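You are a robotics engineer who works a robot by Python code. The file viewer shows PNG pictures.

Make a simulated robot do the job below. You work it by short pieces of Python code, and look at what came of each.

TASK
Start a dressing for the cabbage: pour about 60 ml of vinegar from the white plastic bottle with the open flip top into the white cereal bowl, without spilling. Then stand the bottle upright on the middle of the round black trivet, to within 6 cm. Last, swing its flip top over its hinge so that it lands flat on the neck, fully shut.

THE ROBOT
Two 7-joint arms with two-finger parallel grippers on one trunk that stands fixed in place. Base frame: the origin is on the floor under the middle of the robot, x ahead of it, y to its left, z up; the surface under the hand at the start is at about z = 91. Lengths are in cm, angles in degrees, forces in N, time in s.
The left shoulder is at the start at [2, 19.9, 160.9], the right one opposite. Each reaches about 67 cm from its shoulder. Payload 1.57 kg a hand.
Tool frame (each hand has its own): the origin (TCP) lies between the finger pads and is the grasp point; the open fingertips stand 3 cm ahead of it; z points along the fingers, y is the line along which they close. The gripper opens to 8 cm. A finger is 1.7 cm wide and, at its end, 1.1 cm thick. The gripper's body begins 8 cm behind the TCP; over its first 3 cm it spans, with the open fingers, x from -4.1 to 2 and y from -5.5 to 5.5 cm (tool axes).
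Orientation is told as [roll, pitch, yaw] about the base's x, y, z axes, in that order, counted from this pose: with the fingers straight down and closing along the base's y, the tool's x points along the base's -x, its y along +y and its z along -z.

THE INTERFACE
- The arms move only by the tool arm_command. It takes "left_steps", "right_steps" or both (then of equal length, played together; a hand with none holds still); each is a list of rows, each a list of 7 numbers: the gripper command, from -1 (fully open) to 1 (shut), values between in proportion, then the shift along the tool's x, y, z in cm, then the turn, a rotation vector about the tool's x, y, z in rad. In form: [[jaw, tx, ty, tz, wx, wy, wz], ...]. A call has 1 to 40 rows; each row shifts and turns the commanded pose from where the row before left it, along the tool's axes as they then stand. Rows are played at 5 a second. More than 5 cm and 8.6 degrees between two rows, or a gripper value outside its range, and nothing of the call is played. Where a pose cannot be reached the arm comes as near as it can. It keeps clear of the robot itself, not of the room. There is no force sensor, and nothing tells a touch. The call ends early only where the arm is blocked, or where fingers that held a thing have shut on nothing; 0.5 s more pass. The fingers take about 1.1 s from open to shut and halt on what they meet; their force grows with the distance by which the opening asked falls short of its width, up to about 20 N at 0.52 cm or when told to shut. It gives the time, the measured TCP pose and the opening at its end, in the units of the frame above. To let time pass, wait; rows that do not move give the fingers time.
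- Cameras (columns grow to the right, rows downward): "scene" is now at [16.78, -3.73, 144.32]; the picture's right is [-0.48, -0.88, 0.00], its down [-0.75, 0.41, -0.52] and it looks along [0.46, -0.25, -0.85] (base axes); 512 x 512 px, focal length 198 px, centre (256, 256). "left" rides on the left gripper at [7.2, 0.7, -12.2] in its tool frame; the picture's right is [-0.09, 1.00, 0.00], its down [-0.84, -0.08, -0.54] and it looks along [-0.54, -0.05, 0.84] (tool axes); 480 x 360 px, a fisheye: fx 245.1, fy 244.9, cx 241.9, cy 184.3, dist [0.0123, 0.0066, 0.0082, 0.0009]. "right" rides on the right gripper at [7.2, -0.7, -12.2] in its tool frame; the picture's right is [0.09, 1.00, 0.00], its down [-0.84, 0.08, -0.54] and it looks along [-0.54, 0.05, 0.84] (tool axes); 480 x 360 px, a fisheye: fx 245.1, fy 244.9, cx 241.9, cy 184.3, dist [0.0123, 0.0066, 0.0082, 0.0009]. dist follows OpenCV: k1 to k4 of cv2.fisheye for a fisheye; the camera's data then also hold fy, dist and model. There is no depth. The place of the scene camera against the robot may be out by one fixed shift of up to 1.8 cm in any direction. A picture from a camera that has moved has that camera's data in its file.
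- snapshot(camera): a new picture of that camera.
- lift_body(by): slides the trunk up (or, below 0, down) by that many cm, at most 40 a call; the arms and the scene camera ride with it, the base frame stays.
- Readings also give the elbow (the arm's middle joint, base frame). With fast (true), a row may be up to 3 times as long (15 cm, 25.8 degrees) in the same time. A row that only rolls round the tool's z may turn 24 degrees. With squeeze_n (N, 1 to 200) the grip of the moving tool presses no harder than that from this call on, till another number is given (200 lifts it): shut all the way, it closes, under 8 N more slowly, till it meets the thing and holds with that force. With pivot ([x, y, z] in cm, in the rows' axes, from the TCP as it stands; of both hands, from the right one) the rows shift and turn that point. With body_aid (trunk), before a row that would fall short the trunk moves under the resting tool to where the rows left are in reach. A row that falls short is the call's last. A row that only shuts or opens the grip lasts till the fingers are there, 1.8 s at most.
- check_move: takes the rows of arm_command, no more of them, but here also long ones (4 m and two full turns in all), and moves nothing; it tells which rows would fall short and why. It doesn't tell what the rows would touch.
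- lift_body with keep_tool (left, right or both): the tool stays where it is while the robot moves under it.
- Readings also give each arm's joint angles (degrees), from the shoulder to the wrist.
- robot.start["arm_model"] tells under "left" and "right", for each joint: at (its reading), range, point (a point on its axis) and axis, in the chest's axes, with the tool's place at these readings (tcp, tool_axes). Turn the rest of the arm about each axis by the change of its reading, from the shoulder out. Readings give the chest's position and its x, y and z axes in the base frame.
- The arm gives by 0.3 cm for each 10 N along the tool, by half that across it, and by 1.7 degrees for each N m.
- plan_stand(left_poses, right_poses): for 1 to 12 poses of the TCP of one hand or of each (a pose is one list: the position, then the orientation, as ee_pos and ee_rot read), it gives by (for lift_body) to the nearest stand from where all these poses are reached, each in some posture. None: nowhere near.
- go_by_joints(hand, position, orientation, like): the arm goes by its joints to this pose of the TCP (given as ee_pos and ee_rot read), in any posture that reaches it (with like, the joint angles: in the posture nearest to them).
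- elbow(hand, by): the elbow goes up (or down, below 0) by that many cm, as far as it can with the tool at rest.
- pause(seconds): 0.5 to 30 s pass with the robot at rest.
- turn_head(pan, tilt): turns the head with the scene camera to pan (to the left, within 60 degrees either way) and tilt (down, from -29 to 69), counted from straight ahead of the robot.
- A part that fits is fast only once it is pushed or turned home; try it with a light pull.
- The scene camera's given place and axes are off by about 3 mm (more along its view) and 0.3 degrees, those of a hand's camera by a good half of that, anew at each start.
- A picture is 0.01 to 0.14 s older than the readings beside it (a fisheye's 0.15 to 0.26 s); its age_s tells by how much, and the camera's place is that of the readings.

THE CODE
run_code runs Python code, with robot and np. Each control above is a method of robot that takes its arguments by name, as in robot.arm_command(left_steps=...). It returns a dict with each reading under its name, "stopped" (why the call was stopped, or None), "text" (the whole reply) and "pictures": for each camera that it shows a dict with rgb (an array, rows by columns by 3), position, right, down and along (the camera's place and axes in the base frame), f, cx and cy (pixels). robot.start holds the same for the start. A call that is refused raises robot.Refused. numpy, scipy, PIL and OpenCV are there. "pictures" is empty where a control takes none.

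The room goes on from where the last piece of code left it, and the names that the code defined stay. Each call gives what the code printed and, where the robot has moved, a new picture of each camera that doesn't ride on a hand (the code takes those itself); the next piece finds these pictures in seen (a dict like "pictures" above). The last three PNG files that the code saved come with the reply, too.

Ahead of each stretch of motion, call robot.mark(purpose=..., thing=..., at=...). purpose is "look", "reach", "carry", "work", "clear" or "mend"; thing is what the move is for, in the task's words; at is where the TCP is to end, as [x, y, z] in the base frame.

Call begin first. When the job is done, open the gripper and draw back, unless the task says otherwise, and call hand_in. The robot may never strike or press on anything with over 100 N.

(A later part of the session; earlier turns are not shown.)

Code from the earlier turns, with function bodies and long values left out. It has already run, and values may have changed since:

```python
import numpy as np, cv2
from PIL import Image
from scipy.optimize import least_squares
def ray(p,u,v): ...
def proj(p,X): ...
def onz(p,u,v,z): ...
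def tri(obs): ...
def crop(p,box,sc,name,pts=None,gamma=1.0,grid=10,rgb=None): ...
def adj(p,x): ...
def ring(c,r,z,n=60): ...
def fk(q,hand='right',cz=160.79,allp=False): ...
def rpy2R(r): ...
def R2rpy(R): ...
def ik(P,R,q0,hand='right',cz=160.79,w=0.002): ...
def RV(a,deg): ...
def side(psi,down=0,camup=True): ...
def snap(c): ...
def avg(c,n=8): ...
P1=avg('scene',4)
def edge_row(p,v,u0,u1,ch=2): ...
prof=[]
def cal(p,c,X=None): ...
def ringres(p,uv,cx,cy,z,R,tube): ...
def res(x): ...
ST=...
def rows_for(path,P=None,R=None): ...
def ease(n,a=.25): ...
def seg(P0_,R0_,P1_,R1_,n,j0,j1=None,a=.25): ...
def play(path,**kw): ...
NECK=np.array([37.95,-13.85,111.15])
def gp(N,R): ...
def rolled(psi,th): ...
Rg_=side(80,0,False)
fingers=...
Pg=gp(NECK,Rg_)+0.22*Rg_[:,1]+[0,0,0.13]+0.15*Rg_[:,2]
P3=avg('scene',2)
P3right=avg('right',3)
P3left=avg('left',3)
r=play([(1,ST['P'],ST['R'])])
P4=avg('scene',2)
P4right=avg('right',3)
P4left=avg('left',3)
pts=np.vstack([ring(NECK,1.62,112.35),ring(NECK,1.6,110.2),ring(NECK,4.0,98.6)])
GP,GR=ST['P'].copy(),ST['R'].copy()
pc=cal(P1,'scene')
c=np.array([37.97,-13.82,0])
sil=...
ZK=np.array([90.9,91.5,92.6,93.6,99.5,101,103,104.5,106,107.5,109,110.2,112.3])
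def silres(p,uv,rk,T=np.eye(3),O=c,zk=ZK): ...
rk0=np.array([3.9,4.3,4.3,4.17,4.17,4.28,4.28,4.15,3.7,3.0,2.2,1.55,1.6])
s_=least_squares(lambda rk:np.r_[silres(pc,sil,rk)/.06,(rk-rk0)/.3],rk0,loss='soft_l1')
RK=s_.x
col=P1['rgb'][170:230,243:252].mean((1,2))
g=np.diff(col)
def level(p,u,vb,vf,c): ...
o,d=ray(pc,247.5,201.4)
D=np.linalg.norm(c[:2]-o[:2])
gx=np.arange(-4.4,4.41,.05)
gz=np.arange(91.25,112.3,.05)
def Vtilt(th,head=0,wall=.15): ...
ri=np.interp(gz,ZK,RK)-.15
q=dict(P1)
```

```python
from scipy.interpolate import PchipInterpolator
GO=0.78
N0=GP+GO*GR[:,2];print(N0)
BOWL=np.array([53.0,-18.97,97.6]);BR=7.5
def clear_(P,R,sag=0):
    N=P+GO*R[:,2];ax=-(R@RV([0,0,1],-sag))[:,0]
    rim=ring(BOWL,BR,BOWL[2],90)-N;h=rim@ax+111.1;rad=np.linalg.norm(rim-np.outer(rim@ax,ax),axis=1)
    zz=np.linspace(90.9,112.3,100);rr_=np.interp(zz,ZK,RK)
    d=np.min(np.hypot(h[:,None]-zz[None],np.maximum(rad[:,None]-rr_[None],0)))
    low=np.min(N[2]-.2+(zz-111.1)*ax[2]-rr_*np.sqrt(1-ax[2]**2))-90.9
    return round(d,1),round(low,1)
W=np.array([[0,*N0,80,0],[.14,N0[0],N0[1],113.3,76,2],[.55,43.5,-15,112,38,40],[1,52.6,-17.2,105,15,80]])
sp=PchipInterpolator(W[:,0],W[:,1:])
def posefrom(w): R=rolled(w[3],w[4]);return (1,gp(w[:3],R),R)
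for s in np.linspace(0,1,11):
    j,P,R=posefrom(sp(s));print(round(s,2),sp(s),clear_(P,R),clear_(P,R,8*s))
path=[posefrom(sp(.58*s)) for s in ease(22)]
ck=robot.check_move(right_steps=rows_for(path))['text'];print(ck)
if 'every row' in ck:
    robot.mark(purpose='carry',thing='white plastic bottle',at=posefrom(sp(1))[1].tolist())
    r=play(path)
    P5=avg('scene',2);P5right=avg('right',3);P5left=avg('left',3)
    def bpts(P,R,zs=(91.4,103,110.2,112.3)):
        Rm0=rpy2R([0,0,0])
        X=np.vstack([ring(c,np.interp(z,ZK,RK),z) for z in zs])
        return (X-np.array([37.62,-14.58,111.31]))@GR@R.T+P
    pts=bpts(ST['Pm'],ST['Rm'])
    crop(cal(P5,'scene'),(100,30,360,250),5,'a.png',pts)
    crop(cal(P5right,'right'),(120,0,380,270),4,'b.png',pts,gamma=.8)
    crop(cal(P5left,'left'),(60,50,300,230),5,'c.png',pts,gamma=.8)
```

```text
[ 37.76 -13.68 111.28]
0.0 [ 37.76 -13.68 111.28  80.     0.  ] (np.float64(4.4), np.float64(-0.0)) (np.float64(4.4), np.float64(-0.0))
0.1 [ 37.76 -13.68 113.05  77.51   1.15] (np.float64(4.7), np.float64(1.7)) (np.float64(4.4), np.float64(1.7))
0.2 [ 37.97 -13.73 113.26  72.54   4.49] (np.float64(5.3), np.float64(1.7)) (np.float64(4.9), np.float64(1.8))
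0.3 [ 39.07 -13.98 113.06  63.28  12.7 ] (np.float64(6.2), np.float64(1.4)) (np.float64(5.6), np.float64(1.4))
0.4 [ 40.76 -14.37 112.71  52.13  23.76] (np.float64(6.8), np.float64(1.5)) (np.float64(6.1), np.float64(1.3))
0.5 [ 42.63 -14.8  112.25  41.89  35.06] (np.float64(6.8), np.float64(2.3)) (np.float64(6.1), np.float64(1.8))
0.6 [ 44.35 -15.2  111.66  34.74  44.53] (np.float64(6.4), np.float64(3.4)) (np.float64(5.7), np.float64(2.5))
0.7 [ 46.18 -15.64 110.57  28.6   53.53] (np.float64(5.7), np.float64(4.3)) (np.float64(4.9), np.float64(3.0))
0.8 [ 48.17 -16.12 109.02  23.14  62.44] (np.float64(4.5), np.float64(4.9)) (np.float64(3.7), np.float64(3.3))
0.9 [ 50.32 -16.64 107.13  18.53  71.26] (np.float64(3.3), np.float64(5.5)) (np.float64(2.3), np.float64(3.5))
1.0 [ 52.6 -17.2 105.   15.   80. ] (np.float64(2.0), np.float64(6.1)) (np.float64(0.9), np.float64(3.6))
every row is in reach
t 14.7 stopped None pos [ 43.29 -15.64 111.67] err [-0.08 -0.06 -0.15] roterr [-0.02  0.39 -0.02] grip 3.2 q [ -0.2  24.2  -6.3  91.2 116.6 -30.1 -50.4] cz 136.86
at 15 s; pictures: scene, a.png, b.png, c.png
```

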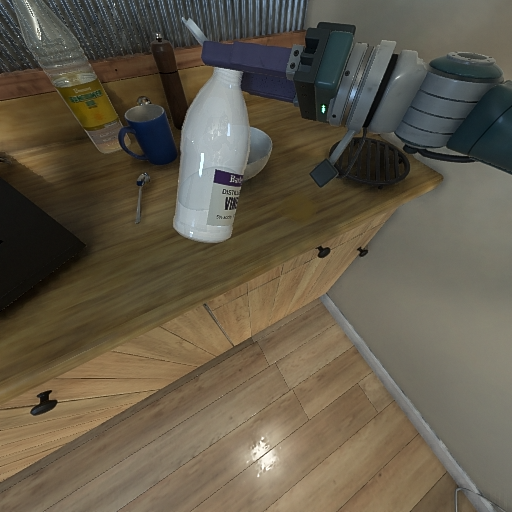

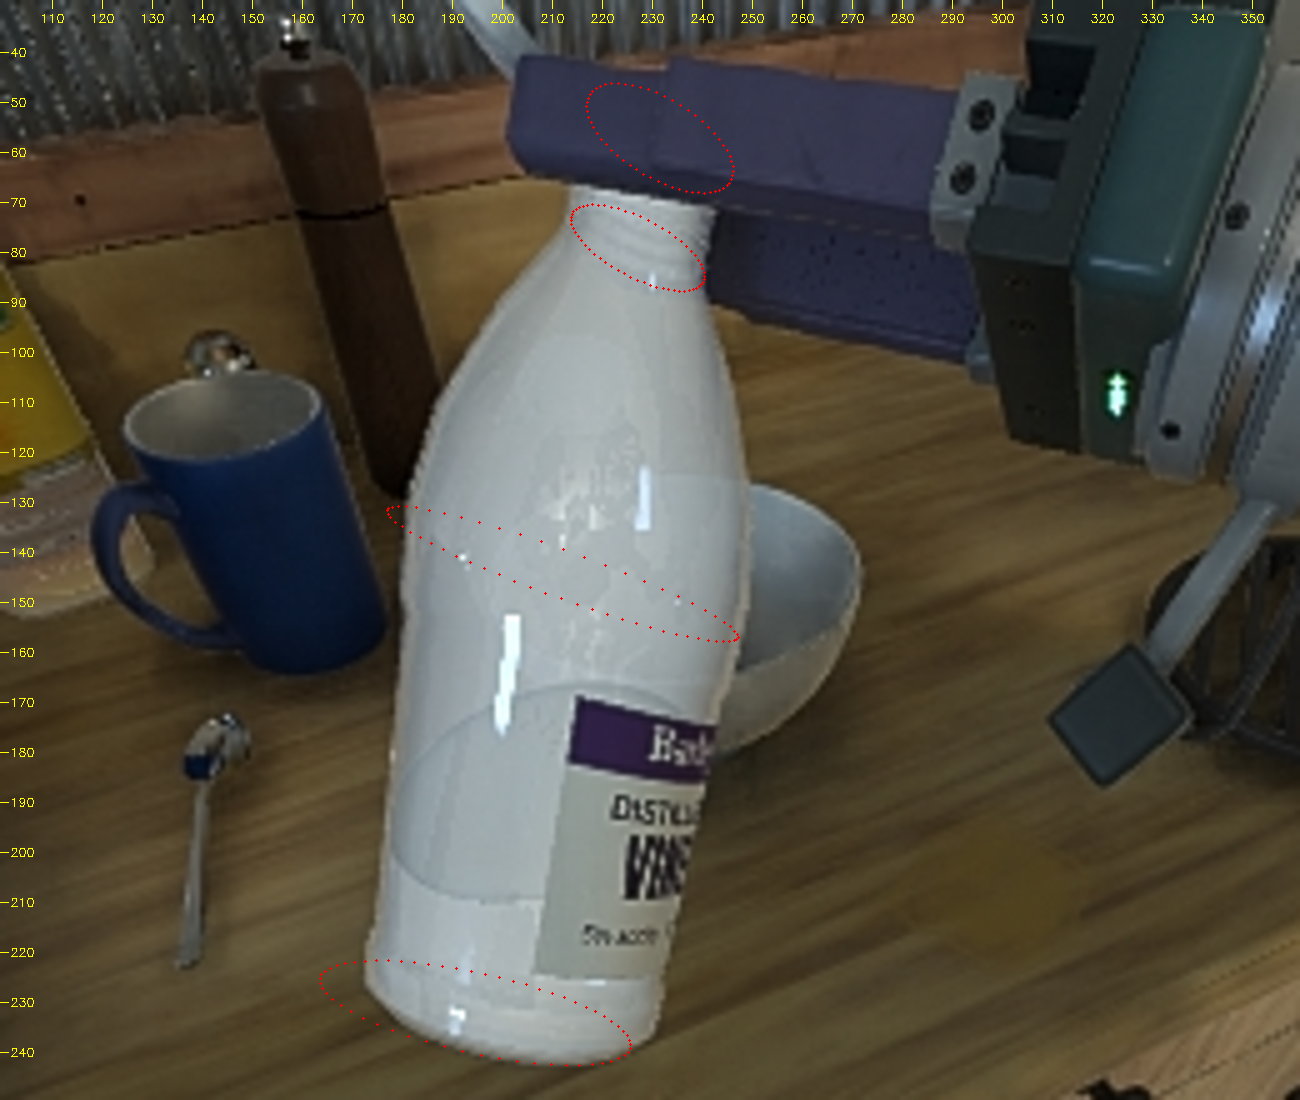

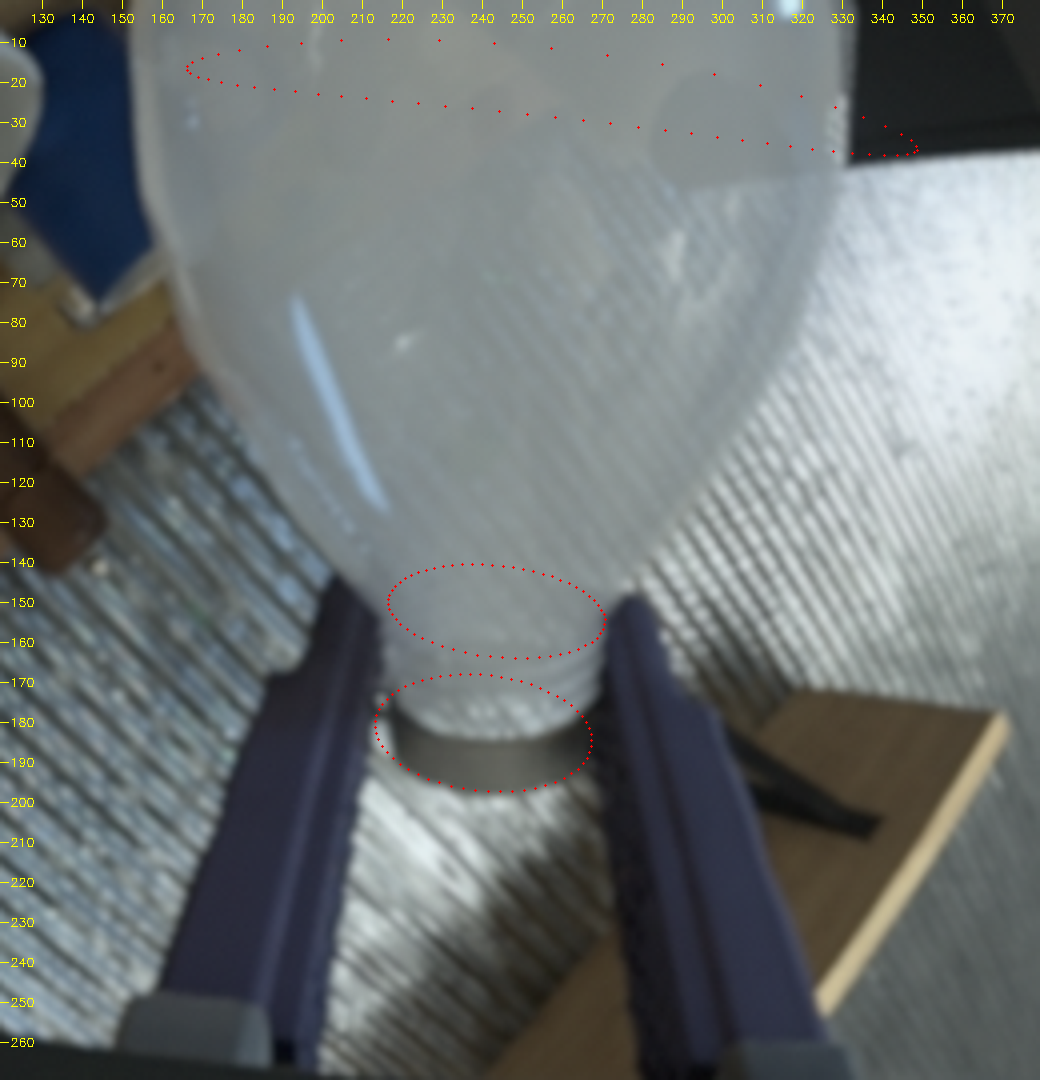

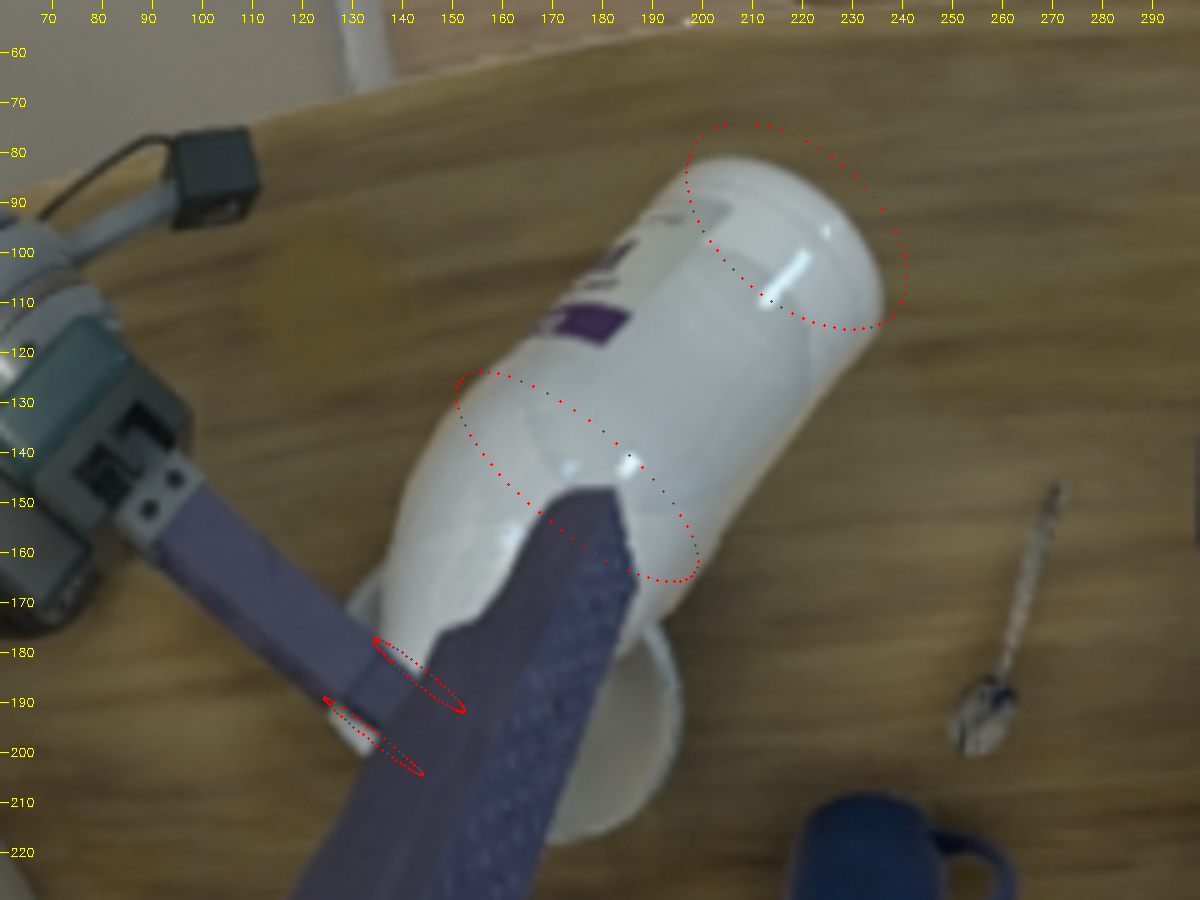

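```python
import time
def camtool(p,P,R): return R.T@(p['position']-P)
print(camtool(P4right,np.array([37.62,-14.58,111.31]),GR),camtool(P5right,ST['Pm'],ST['Rm']))
def edge_col(p,u,v0,v1):
    a=p['rgb'][v0:v1+1,u-2:u+3].mean((1,2));g=np.abs(np.diff(a));i=np.argmax(g);lo=max(i-2,0);hi=min(i+3,len(g));w=g[lo:hi]**2
    return v0+.5+np.sum(np.arange(lo,hi)*w)/w.sum()
for i in range(3):
    p=snap('right');print([round(edge_row(p,v,320,345),2) for v in (5,15,20)],edge_col(p,243,191,206),edge_col(p,243,176,191));time.sleep(.7)
p=P5right;print([round(edge_row(p,v,320,345),2) for v in (5,15,20)],edge_col(p,243,191,206),edge_col(p,243,176,191))
p=P4right;print(edge_col(p,243,195,210),edge_col(p,243,180,195))
```

```text
[  7.21  -0.73 -11.98] [  7.13  -0.67 -12.18]
[np.float64(333.58), np.float64(333.33), np.float64(333.23)] 198.60240593724254 184.278364805565
[np.float64(333.55), np.float64(333.37), np.float64(332.62)] 198.60637682430806 184.2567695898633
[np.float64(333.56), np.float64(333.39), np.float64(332.64)] 198.61508614641832 184.2505253938005
[np.float64(333.58), np.float64(333.37), np.float64(332.58)] 198.59321122211722 184.25916237569146
202.82625191558245 188.87148615075697
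at 15 s; pictures: none, as the robot has not moved
```

```python
r=robot.pause(seconds=1.0);print(r['time_s'],r['right_grip_width'],r['right_ee_pos'])
p=avg('right',3);print([round(edge_row(p,v,320,345),2) for v in (5,15,20)],edge_col(p,243,191,206),edge_col(p,243,176,191))
a=crop(P4right,(185,120,305,220),6,None,gamma=.7);b=crop(p,(185,120,305,220),6,None,gamma=.7)
Image.fromarray(np.hstack([a,b])).save('a.png')
q=avg('scene',2)
for z in (P5,q): print([round(edge_row(z,v,170,185),2) for v in (190,200,210,220)],[round(edge_col(z,u,236,248),2) for u in (200,210,220)])
```

```text
15.7 3.2 [43.28, -15.63, 111.68]
[np.float64(333.58), np.float64(333.3), np.float64(332.67)] 199.0322421539543 184.1463773461683
[np.float64(176.82), np.float64(175.84), np.float64(174.77), np.float64(172.71)] [np.float64(241.11), np.float64(242.14), np.float64(241.18)]
[np.float64(176.83), np.float64(175.95), np.float64(175.29), np.float64(172.86)] [np.float64(241.06), np.float64(242.14), np.float64(241.16)]
at 16 s; pictures: scene, a.png
```

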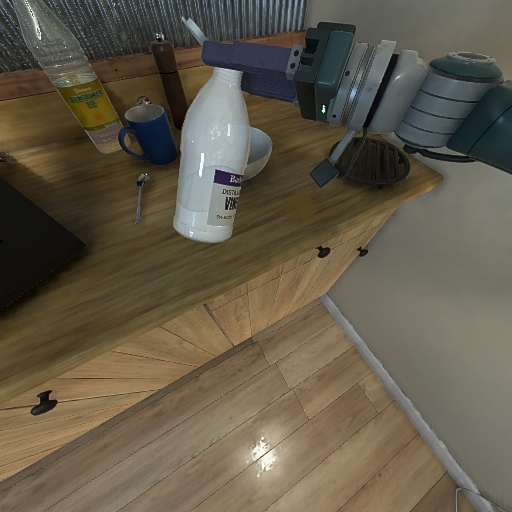

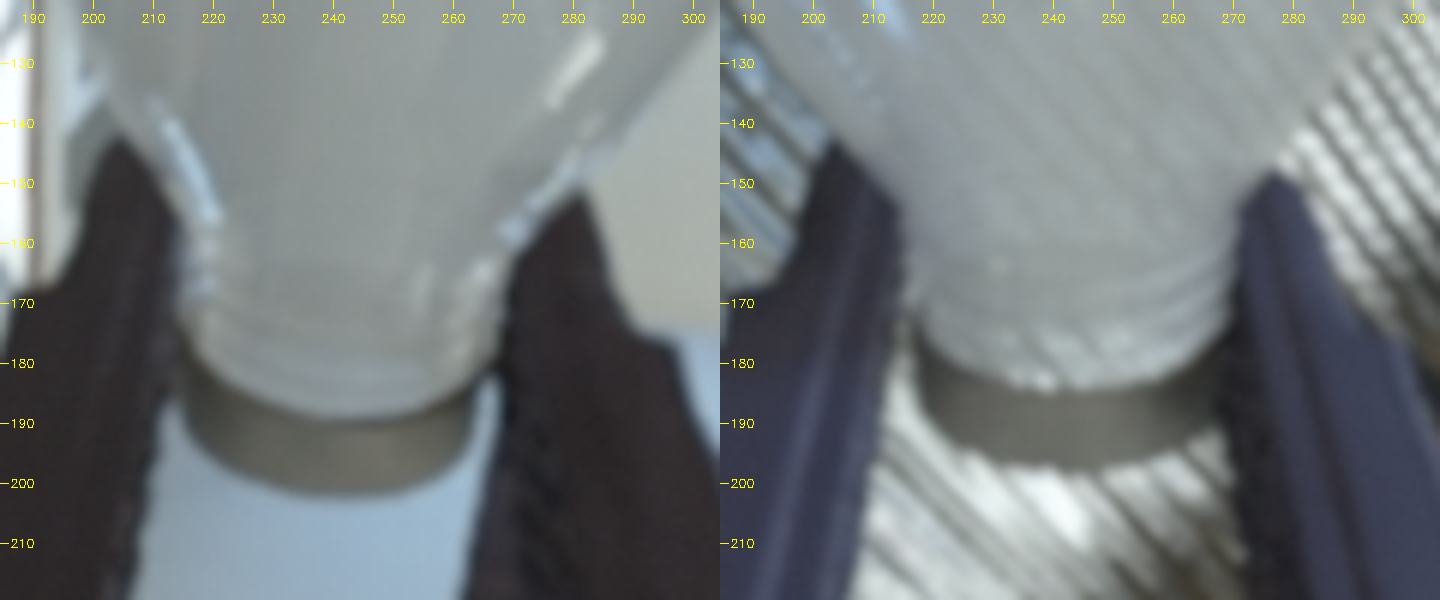

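```python
w0=sp(.58)
W=np.array([[0,*w0],[.5,45.6,-14,108.8,28,62],[1,47.6,-13.3,104.2,20,82]])
sp2=PchipInterpolator(W[:,0],W[:,1:])
for s in np.linspace(0,1,6):
    j,P,R=posefrom(sp2(s));print(round(s,2),sp2(s),clear_(P,R,7),clear_(P,R,12))
path=[posefrom(sp2(s)) for s in ease(18,.3)]
ck=robot.check_move(right_steps=rows_for(path))['text'];print(ck)
def bpose(P,R,sag,dx=.27,sw=0,dy=0):
    # rotation T (bottle->world) and position of the grip centre (bottle z=111.1)
    Rb=R@RV([0,0,1],-sag)@RV([0,1,0],sw)
    return Rb@GR.T, P+R@np.array([.2+dx,-.2+dy,GO])
def bpts(P,R,sag,dx=.27,sw=0,dy=0,zs=(91.4,103,110.2,112.3)):
    T,O=bpose(P,R,sag,dx,sw,dy)
    X=np.vstack([ring([0,0],np.interp(z,ZK,RK)-.06,z-111.1) for z in zs]);return X@T.T+O
if 'every row' in ck:
    r=play(path);wcur=sp2(1)
    P6=avg('scene',2);P6right=avg('right',3);P6left=avg('left',3)
    pts=bpts(ST['Pm'],ST['Rm'],8)
    crop(cal(P6,'scene'),(60,50,320,270),5,'a.png',pts)
    crop(cal(P6right,'right'),(20,0,380,280),4,'b.png',pts,gamma=.8)
    crop(cal(P6left,'left'),(70,70,310,250),5,'c.png',pts,gamma=.8)
```

```text
0.0 [ 44.   -15.12 111.82  36.03  42.72] (np.float64(5.4), np.float64(2.0)) (np.float64(4.5), np.float64(1.3))
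0.2 [ 44.6  -14.62 110.78  32.82  50.35] (np.float64(5.7), np.float64(2.3)) (np.float64(5.0), np.float64(1.4))
0.4 [ 45.25 -14.18 109.51  29.6   58.09] (np.float64(5.7), np.float64(2.6)) (np.float64(5.0), np.float64(1.5))
0.6 [ 45.96 -13.83 108.03  26.4   65.94] (np.float64(5.4), np.float64(3.0)) (np.float64(4.7), np.float64(1.8))
0.8 [ 46.75 -13.53 106.25  23.2   73.91] (np.float64(4.7), np.float64(3.4)) (np.float64(4.2), np.float64(2.0))
1.0 [ 47.6 -13.3 104.2  20.   82. ] (np.float64(3.8), np.float64(3.7)) (np.float64(3.4), np.float64(2.2))
every row is in reach
t 19.5 stopped None pos [ 46.94 -13.57 104.21] err [ 0.07 -0.    0.01] roterr [ 0.09  0.1  -0.  ] grip 3.21 q [  5.6   0.6   1.6  67.  126.8 -27.6 -47.7] cz 136.86
at 19 s; pictures: scene, a.png, b.png, c.png
```

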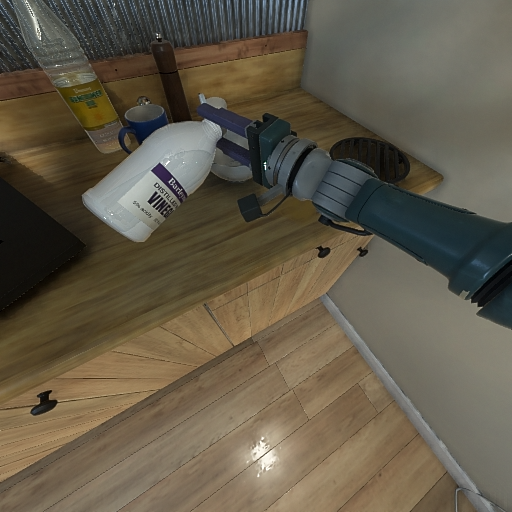

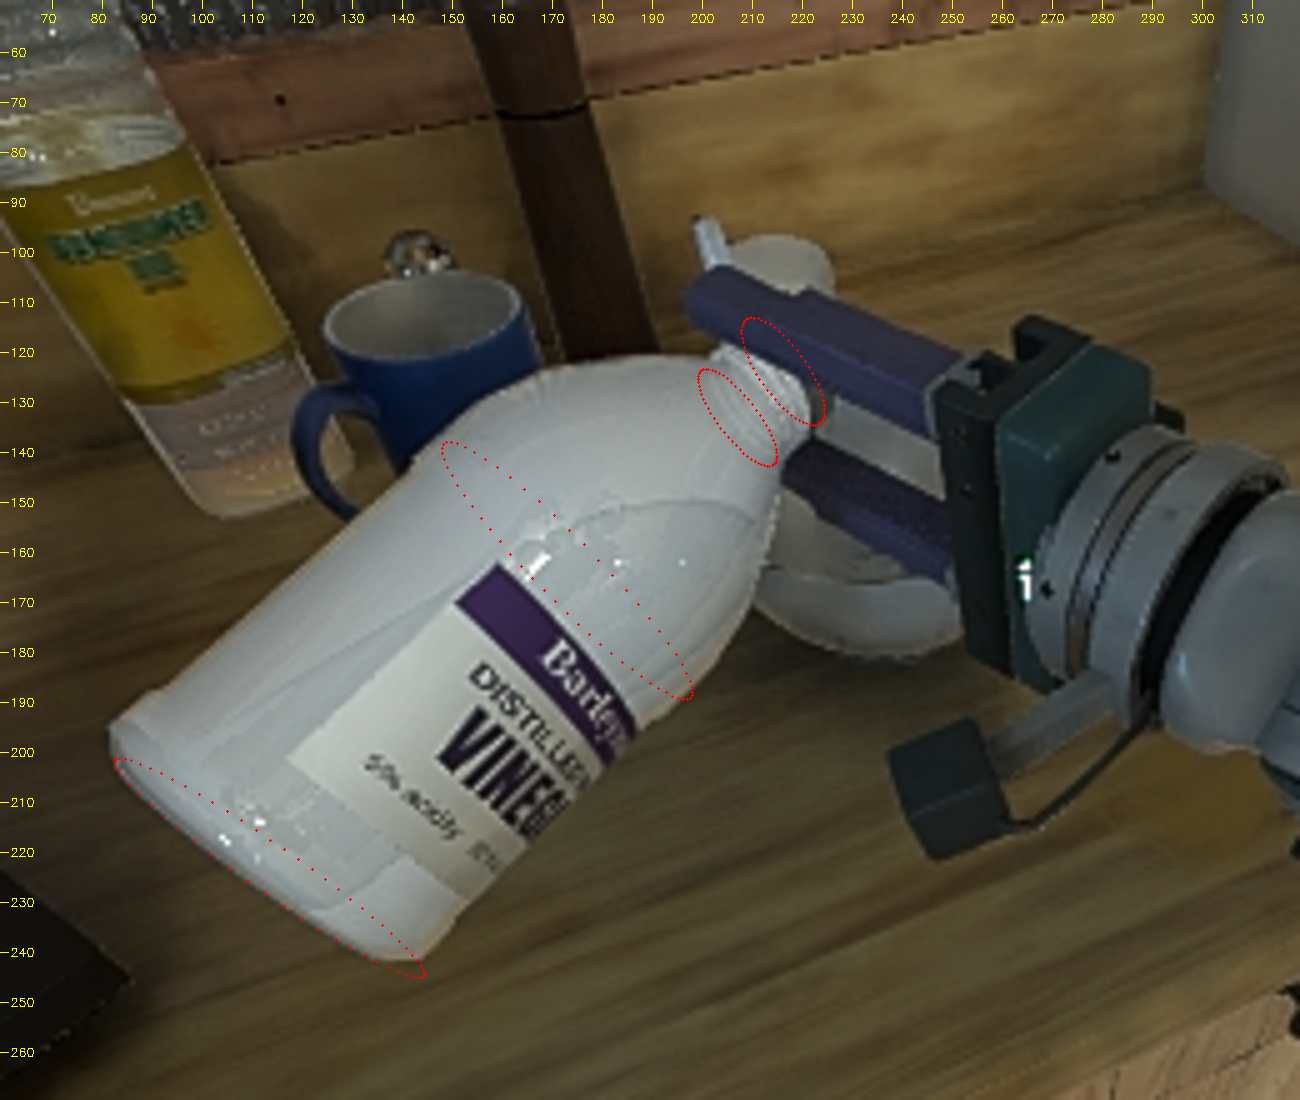

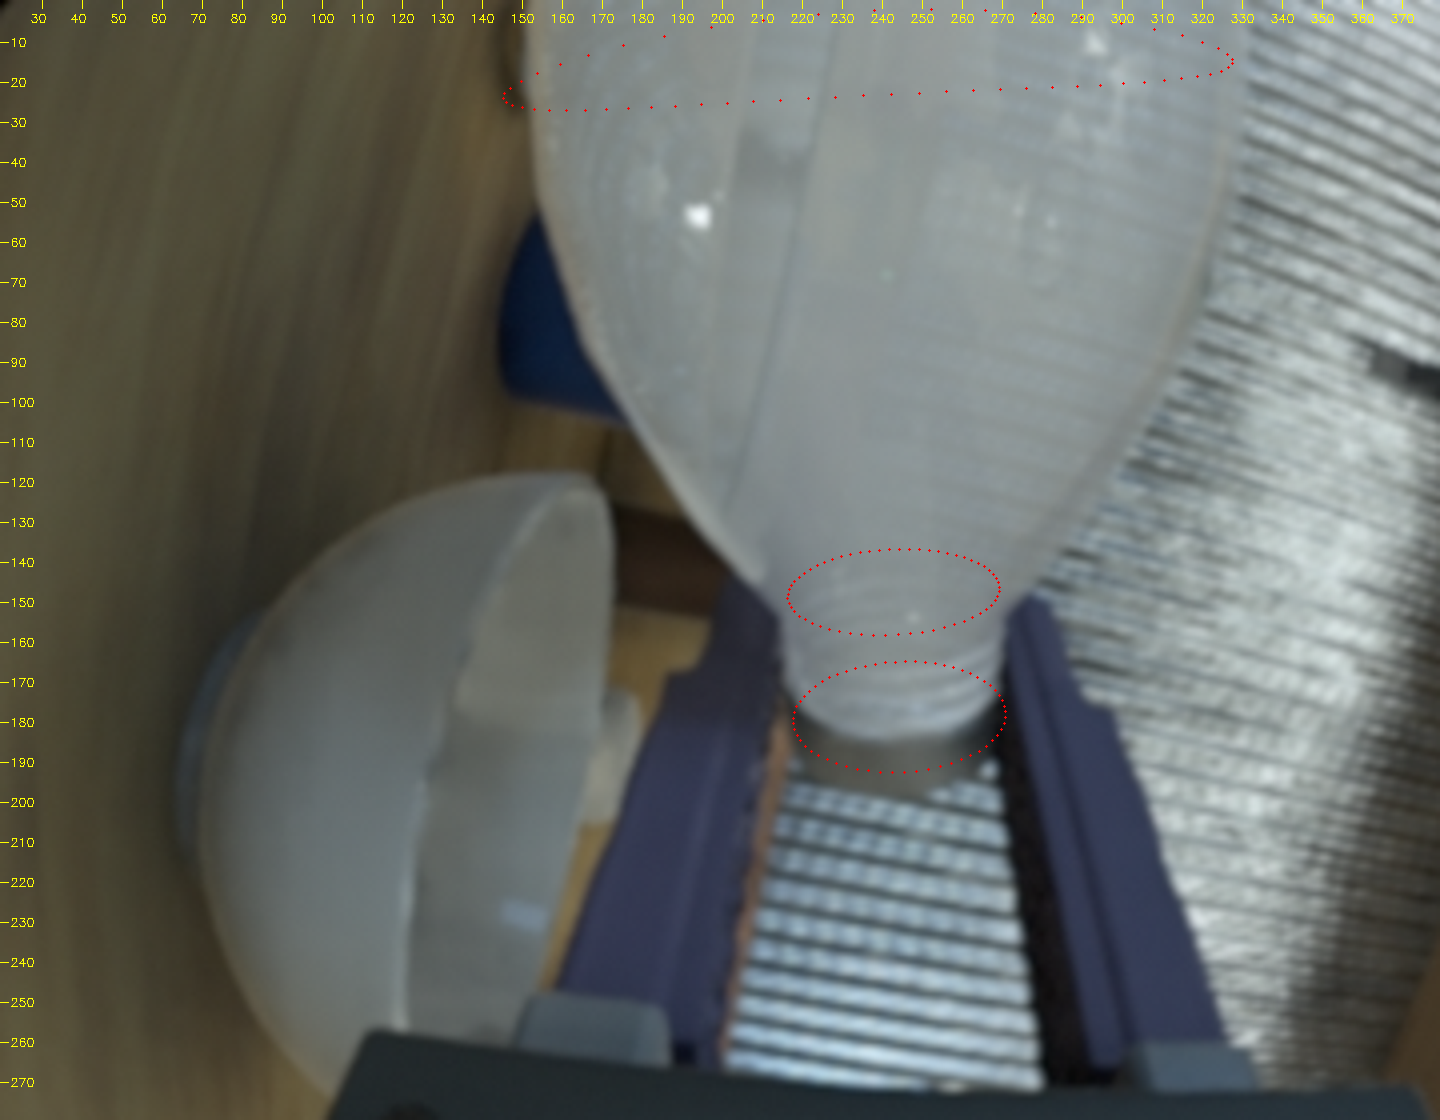

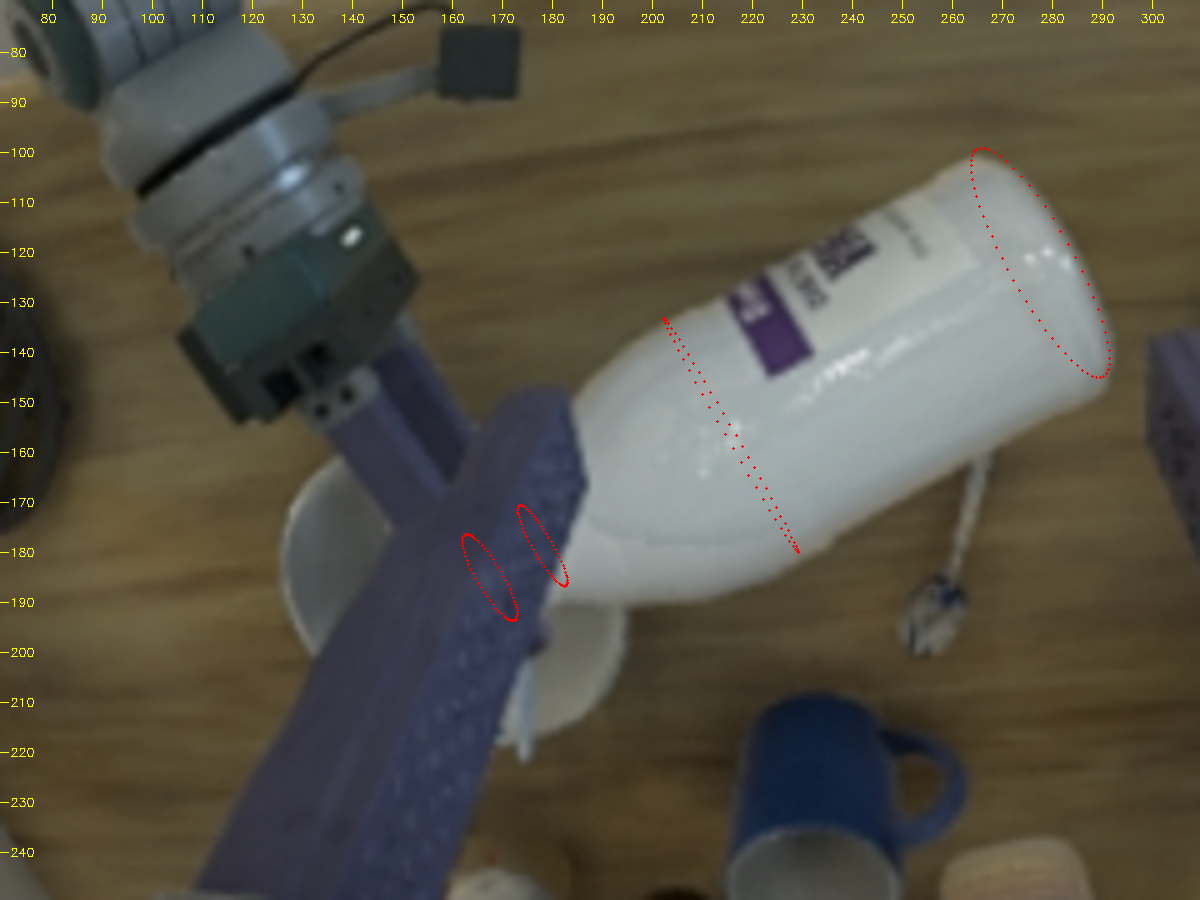

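```python
def enh(p,sig=6,gain=10):
    g=p['rgb'].astype(np.float32);b=cv2.GaussianBlur(g,(0,0),sig);q=dict(p);q['rgb']=np.clip(128+gain*(cv2.GaussianBlur(g,(0,0),.6)-b),0,255);return q
P6=avg('scene',6);P6right=avg('right',6);P6left=avg('left',6)
crop(enh(P6),(75,105,235,250),8,'a.png')
crop(enh(P6right,8,14),(140,0,340,210),6,'b.png')
crop(enh(P6left),(170,90,300,200),10,'c.png')
```

```text
at 19 s; pictures: a.png, b.png, c.png
```

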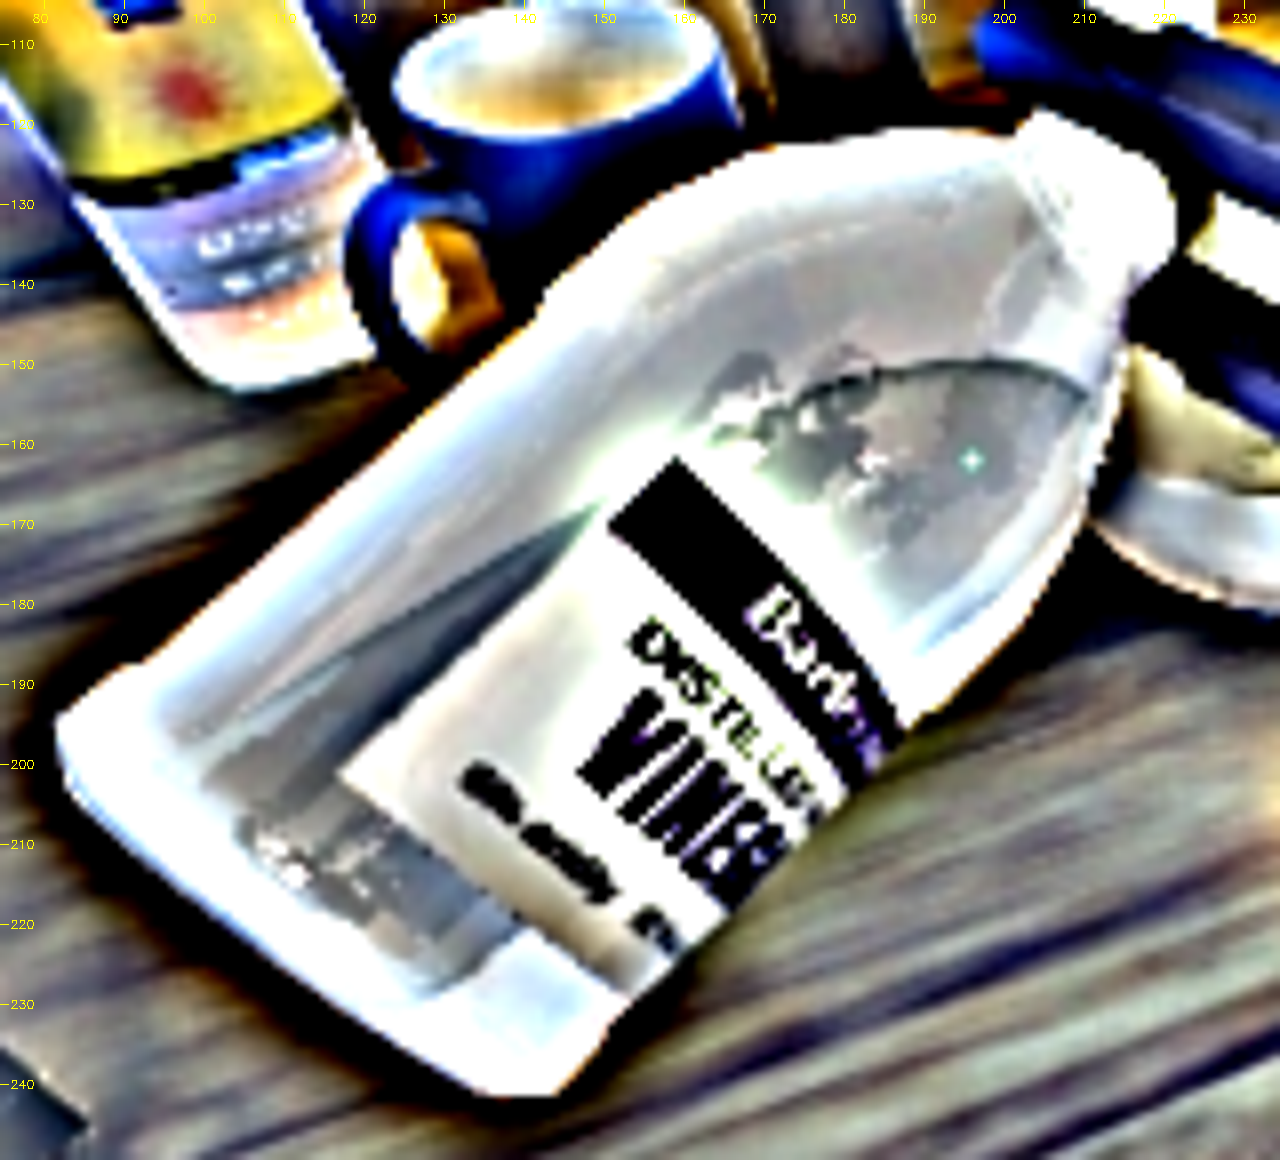

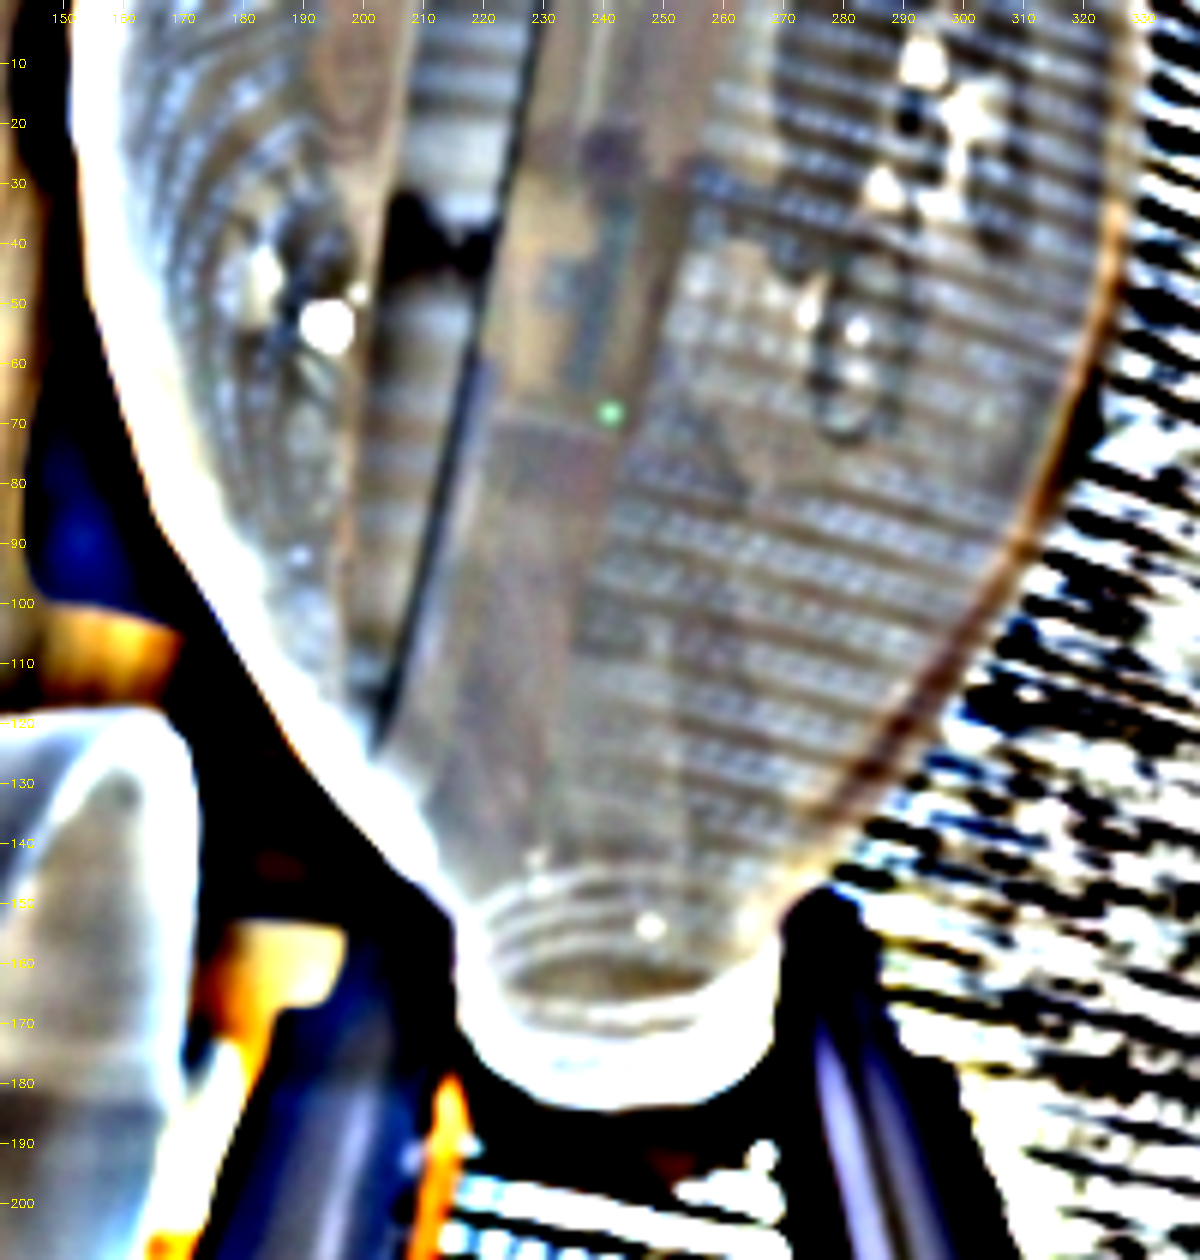

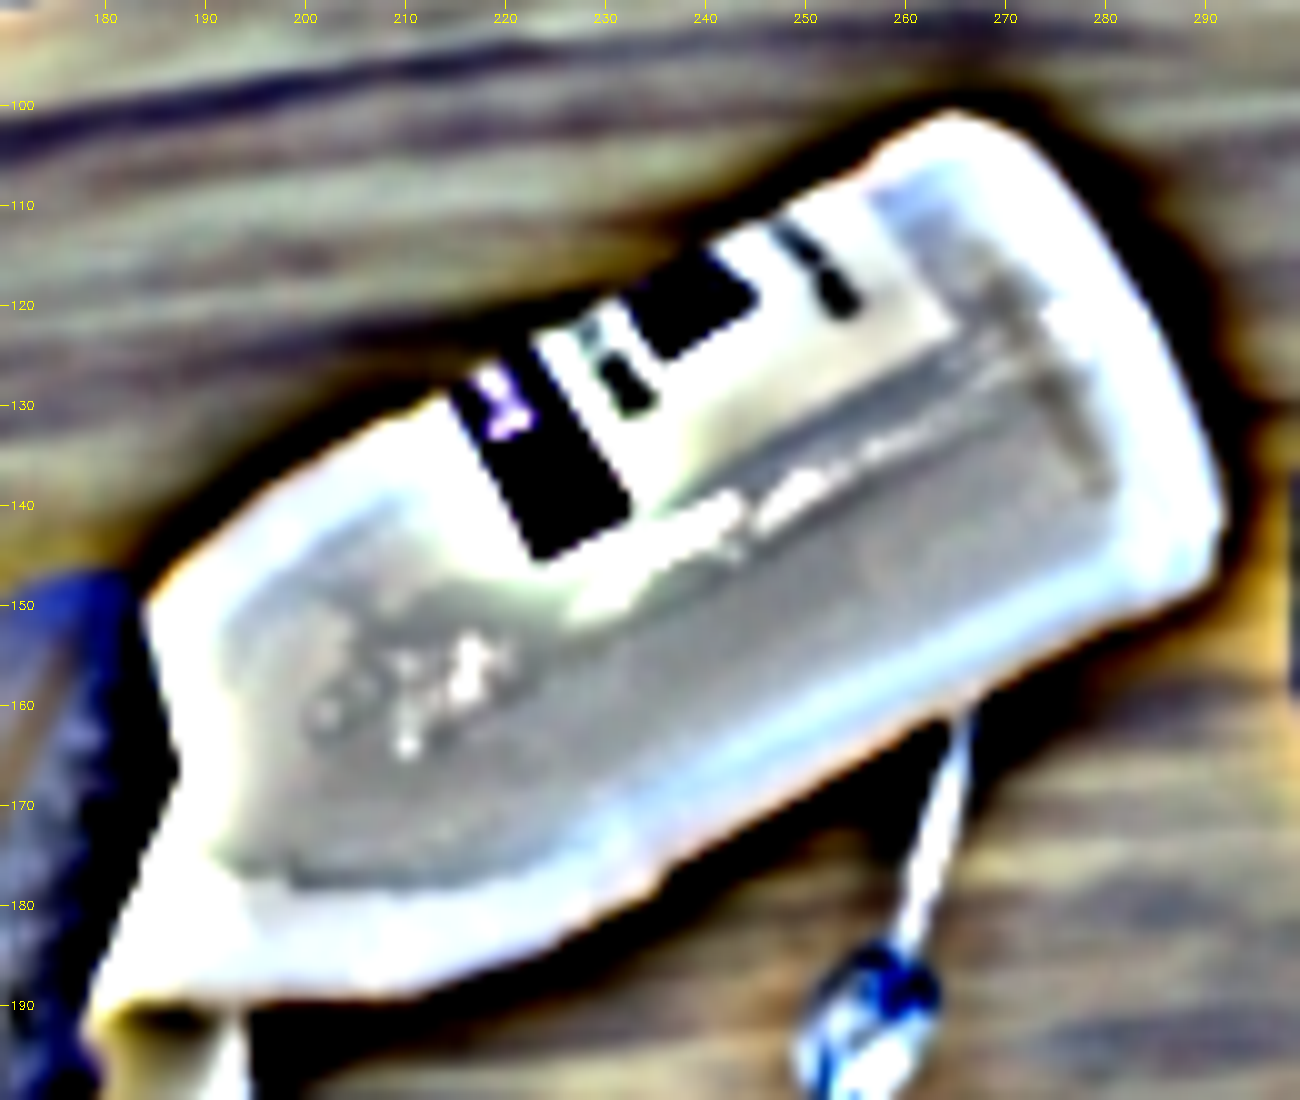

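```python
s6={'scene':[(190,120.4),(171,122.7),(155,129.5),(148,135.5),(130,153.5),(110,171.3),(100,180.5),(86,190),(81.3,196),(90,209.5),(110,225.3),(130,238.3),(141,241.8),(148,237),(160,224),(175,209),(195,189.5),(205,178.5),(210,170)],
'left':[(190,143.7),(200,136.5),(208,131.5),(253,107.7),(260,103),(265,100.7),(277,108.3),(285,121),(291.8,141),(284,150.7),(272,156.5),(250,168.7),(228,182),(210,189),(200,189.3)],
'right':[(151.3,10),(151.8,25),(154.5,48),(160,70),(166,87),(177,105),(188,123),(199,136.5),(215.3,160),(269.5,162),(332.8,10),(332,25),(328,50),(321.5,72),(312,93),(296,120),(280,142),(243,198.3)]}
V6={'scene':P6,'left':P6left,'right':P6right}
ZB=ZK-111.1
def axisT(az,th): # bottle frame: z axis to the mouth, x axis = upper side
    return RV([0,0,1],az)@RV([0,1,0],-th)
def res6(x):
    T=axisT(x[3],x[4]);out=[]
    for k,uv in s6.items():
        p=cal(V6[k],k)
        if k=='right': p=adj(p,x[18:21])
        if k=='left': p=adj(p,x[21:24])
        bias={'scene':.04,'left':.04,'right':.0}[k]
        out+=list((silres(p,uv,x[5:18],T,x[:3],ZB)-bias)/(.03 if k=='right' else .06))
    out+=list((silres(adj(pc,x[24:27]),sil,x[5:18])-.04)/.12)+list((x[5:18]-RK)/.2)+list(x[18:27]/.15)
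    return np.array(out)
s_=least_squares(res6,np.r_[47.6,-13.3,104,110,75.5,RK,np.zeros(9)],loss='soft_l1',diff_step=None);X6=s_.x;print(X6[:5],X6[5:18],X6[18:],np.std(s_.fun))
RK2=X6[5:18].copy()
def hits(p,u,v,T,O,wall=.15):
    o,d=ray(p,u,v);t=np.arange(3,70,.01);X=o+t[:,None]*d;L=(X-O)@T
    ins=(np.hypot(L[:,0],L[:,1])<np.interp(L[:,2],ZB,RK2)-wall)&(L[:,2]>ZB[0])&(L[:,2]<ZB[-1]);i=np.where(ins)[0]
    return (X[i[0]],X[i[-1]]) if len(i) else (np.full(3,np.nan),)*2
T=axisT(X6[3],X6[4]);O=X6[:3];lip=O+T@[-1.28,0,1.2];print('lip',lip)
pr=adj(cal(P6right,'right'),X6[18:21])
print('far',[round(hits(pr,u,v,T,O)[1][2]-lip[2],2) for u,v in [(228.5,10),(225,30),(219,60),(212,90),(206.7,110)]])
print('near',[round(hits(pr,u,v,T,O)[0][2]-lip[2],2) for u,v in [(207.5,10),(205,30),(201,60),(198,90)]])
ps=cal(P6,'scene');print('scene far',[round(hits(ps,u,v,T,O)[1][2]-lip[2],2) for u,v in [(120,183.5),(135,175),(180,151.7),(198,149.5)]])
RK=RK2
ri=np.interp(gz,ZK,RK)-.15;print('V0',(np.pi*ri**2*.05)[gz<97.75].sum())
for h in(-1.5,-2,-2.5,-3):print(h,Vtilt(X6[4],h))
```

```text
[ 47.87 -13.35 103.93 110.7   76.27] [4.   4.37 4.31 4.2  4.22 4.27 4.37 4.24 3.86 3.16 2.32 1.59 1.67] [ 0.07 -0.06 -0.04 -0.05 -0.14  0.11  0.07 -0.06  0.09] 0.5175557827287092
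lip [ 48.39 -14.72 102.97]
far [np.float64(-2.09), np.float64(-2.01), np.float64(-1.92), np.float64(-1.89), np.float64(-1.9)]
near [np.float64(-2.13), np.float64(-2.07), np.float64(-2.02), np.float64(-1.98)]
scene far [np.float64(-2.27), np.float64(-2.25), np.float64(-1.99), np.float64(-1.96)]
V0 343.92200868063594
-1.5 (np.float64(464.28411405831577), np.float64(13.364368687024978))
-2 (np.float64(397.8319105958665), np.float64(13.66013462207988))
-2.5 (np.float64(333.24986175223387), np.float64(13.986842147878875))
-3 (np.float64(271.623755247), np.float64(14.355461944091147))
at 19 s; pictures: none, as the robot has not moved
```

```python
W=np.array([[0,*wcur],[.55,50.4,-15,103.6,16,86],[1,52.4,-16.2,102.9,13,89]])
sp3=PchipInterpolator(W[:,0],W[:,1:])
for s in np.linspace(0,1,6):
    j,P,R=posefrom(sp3(s));print(round(s,2),sp3(s),clear_(P,R,6))
path=[posefrom(sp3(s)) for s in ease(12,.4)];path+= [path[-1]]*2
ck=robot.check_move(right_steps=rows_for(path+[posefrom([52.4,-16.2,102.9,13,97])]))['text'];print(ck)
if 'every row' in ck:
    robot.mark(purpose='carry',thing='white plastic bottle',at=path[-1][1].tolist())
    r=play(path);wcur=sp3(1)
    time.sleep(2)
    P7=avg('scene',3);P7right=avg('right',6);P7left=avg('left',3)
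    crop(cal(P7,'scene'),(80,60,320,240),5,'a.png')
    crop(cal(P7right,'right'),(0,0,360,290),4,'b.png',gamma=.8)
    crop(cal(P7left,'left'),(70,90,310,260),5,'c.png',gamma=.8)
```

```text
0.0 [ 47.6 -13.3 104.2  20.   82. ] (np.float64(3.9), np.float64(4.1))
0.2 [ 48.66 -13.95 104.01  18.5   83.5 ] (np.float64(3.1), np.float64(4.4))
0.4 [ 49.68 -14.56 103.79  17.06  84.94] (np.float64(2.4), np.float64(4.7))
0.6 [ 50.64 -15.14 103.53  15.65  86.35] (np.float64(1.8), np.float64(4.8))
0.8 [ 51.54 -15.69 103.24  14.3   87.7 ] (np.float64(1.2), np.float64(5.0))
1.0 [ 52.4 -16.2 102.9  13.   89. ] (np.float64(0.8), np.float64(5.1))
every row is in reach
t 22.6 stopped None pos [ 51.65 -16.39 102.8 ] err [ 0.01 -0.01 -0.1 ] roterr [ 0.1  0.1 -0.1] grip 3.21 q [ 21.3  -3.2  13.7  41.8 132.1 -34.  -57.3] cz 136.86
at 23 s; pictures: scene, a.png, b.png, c.png
```

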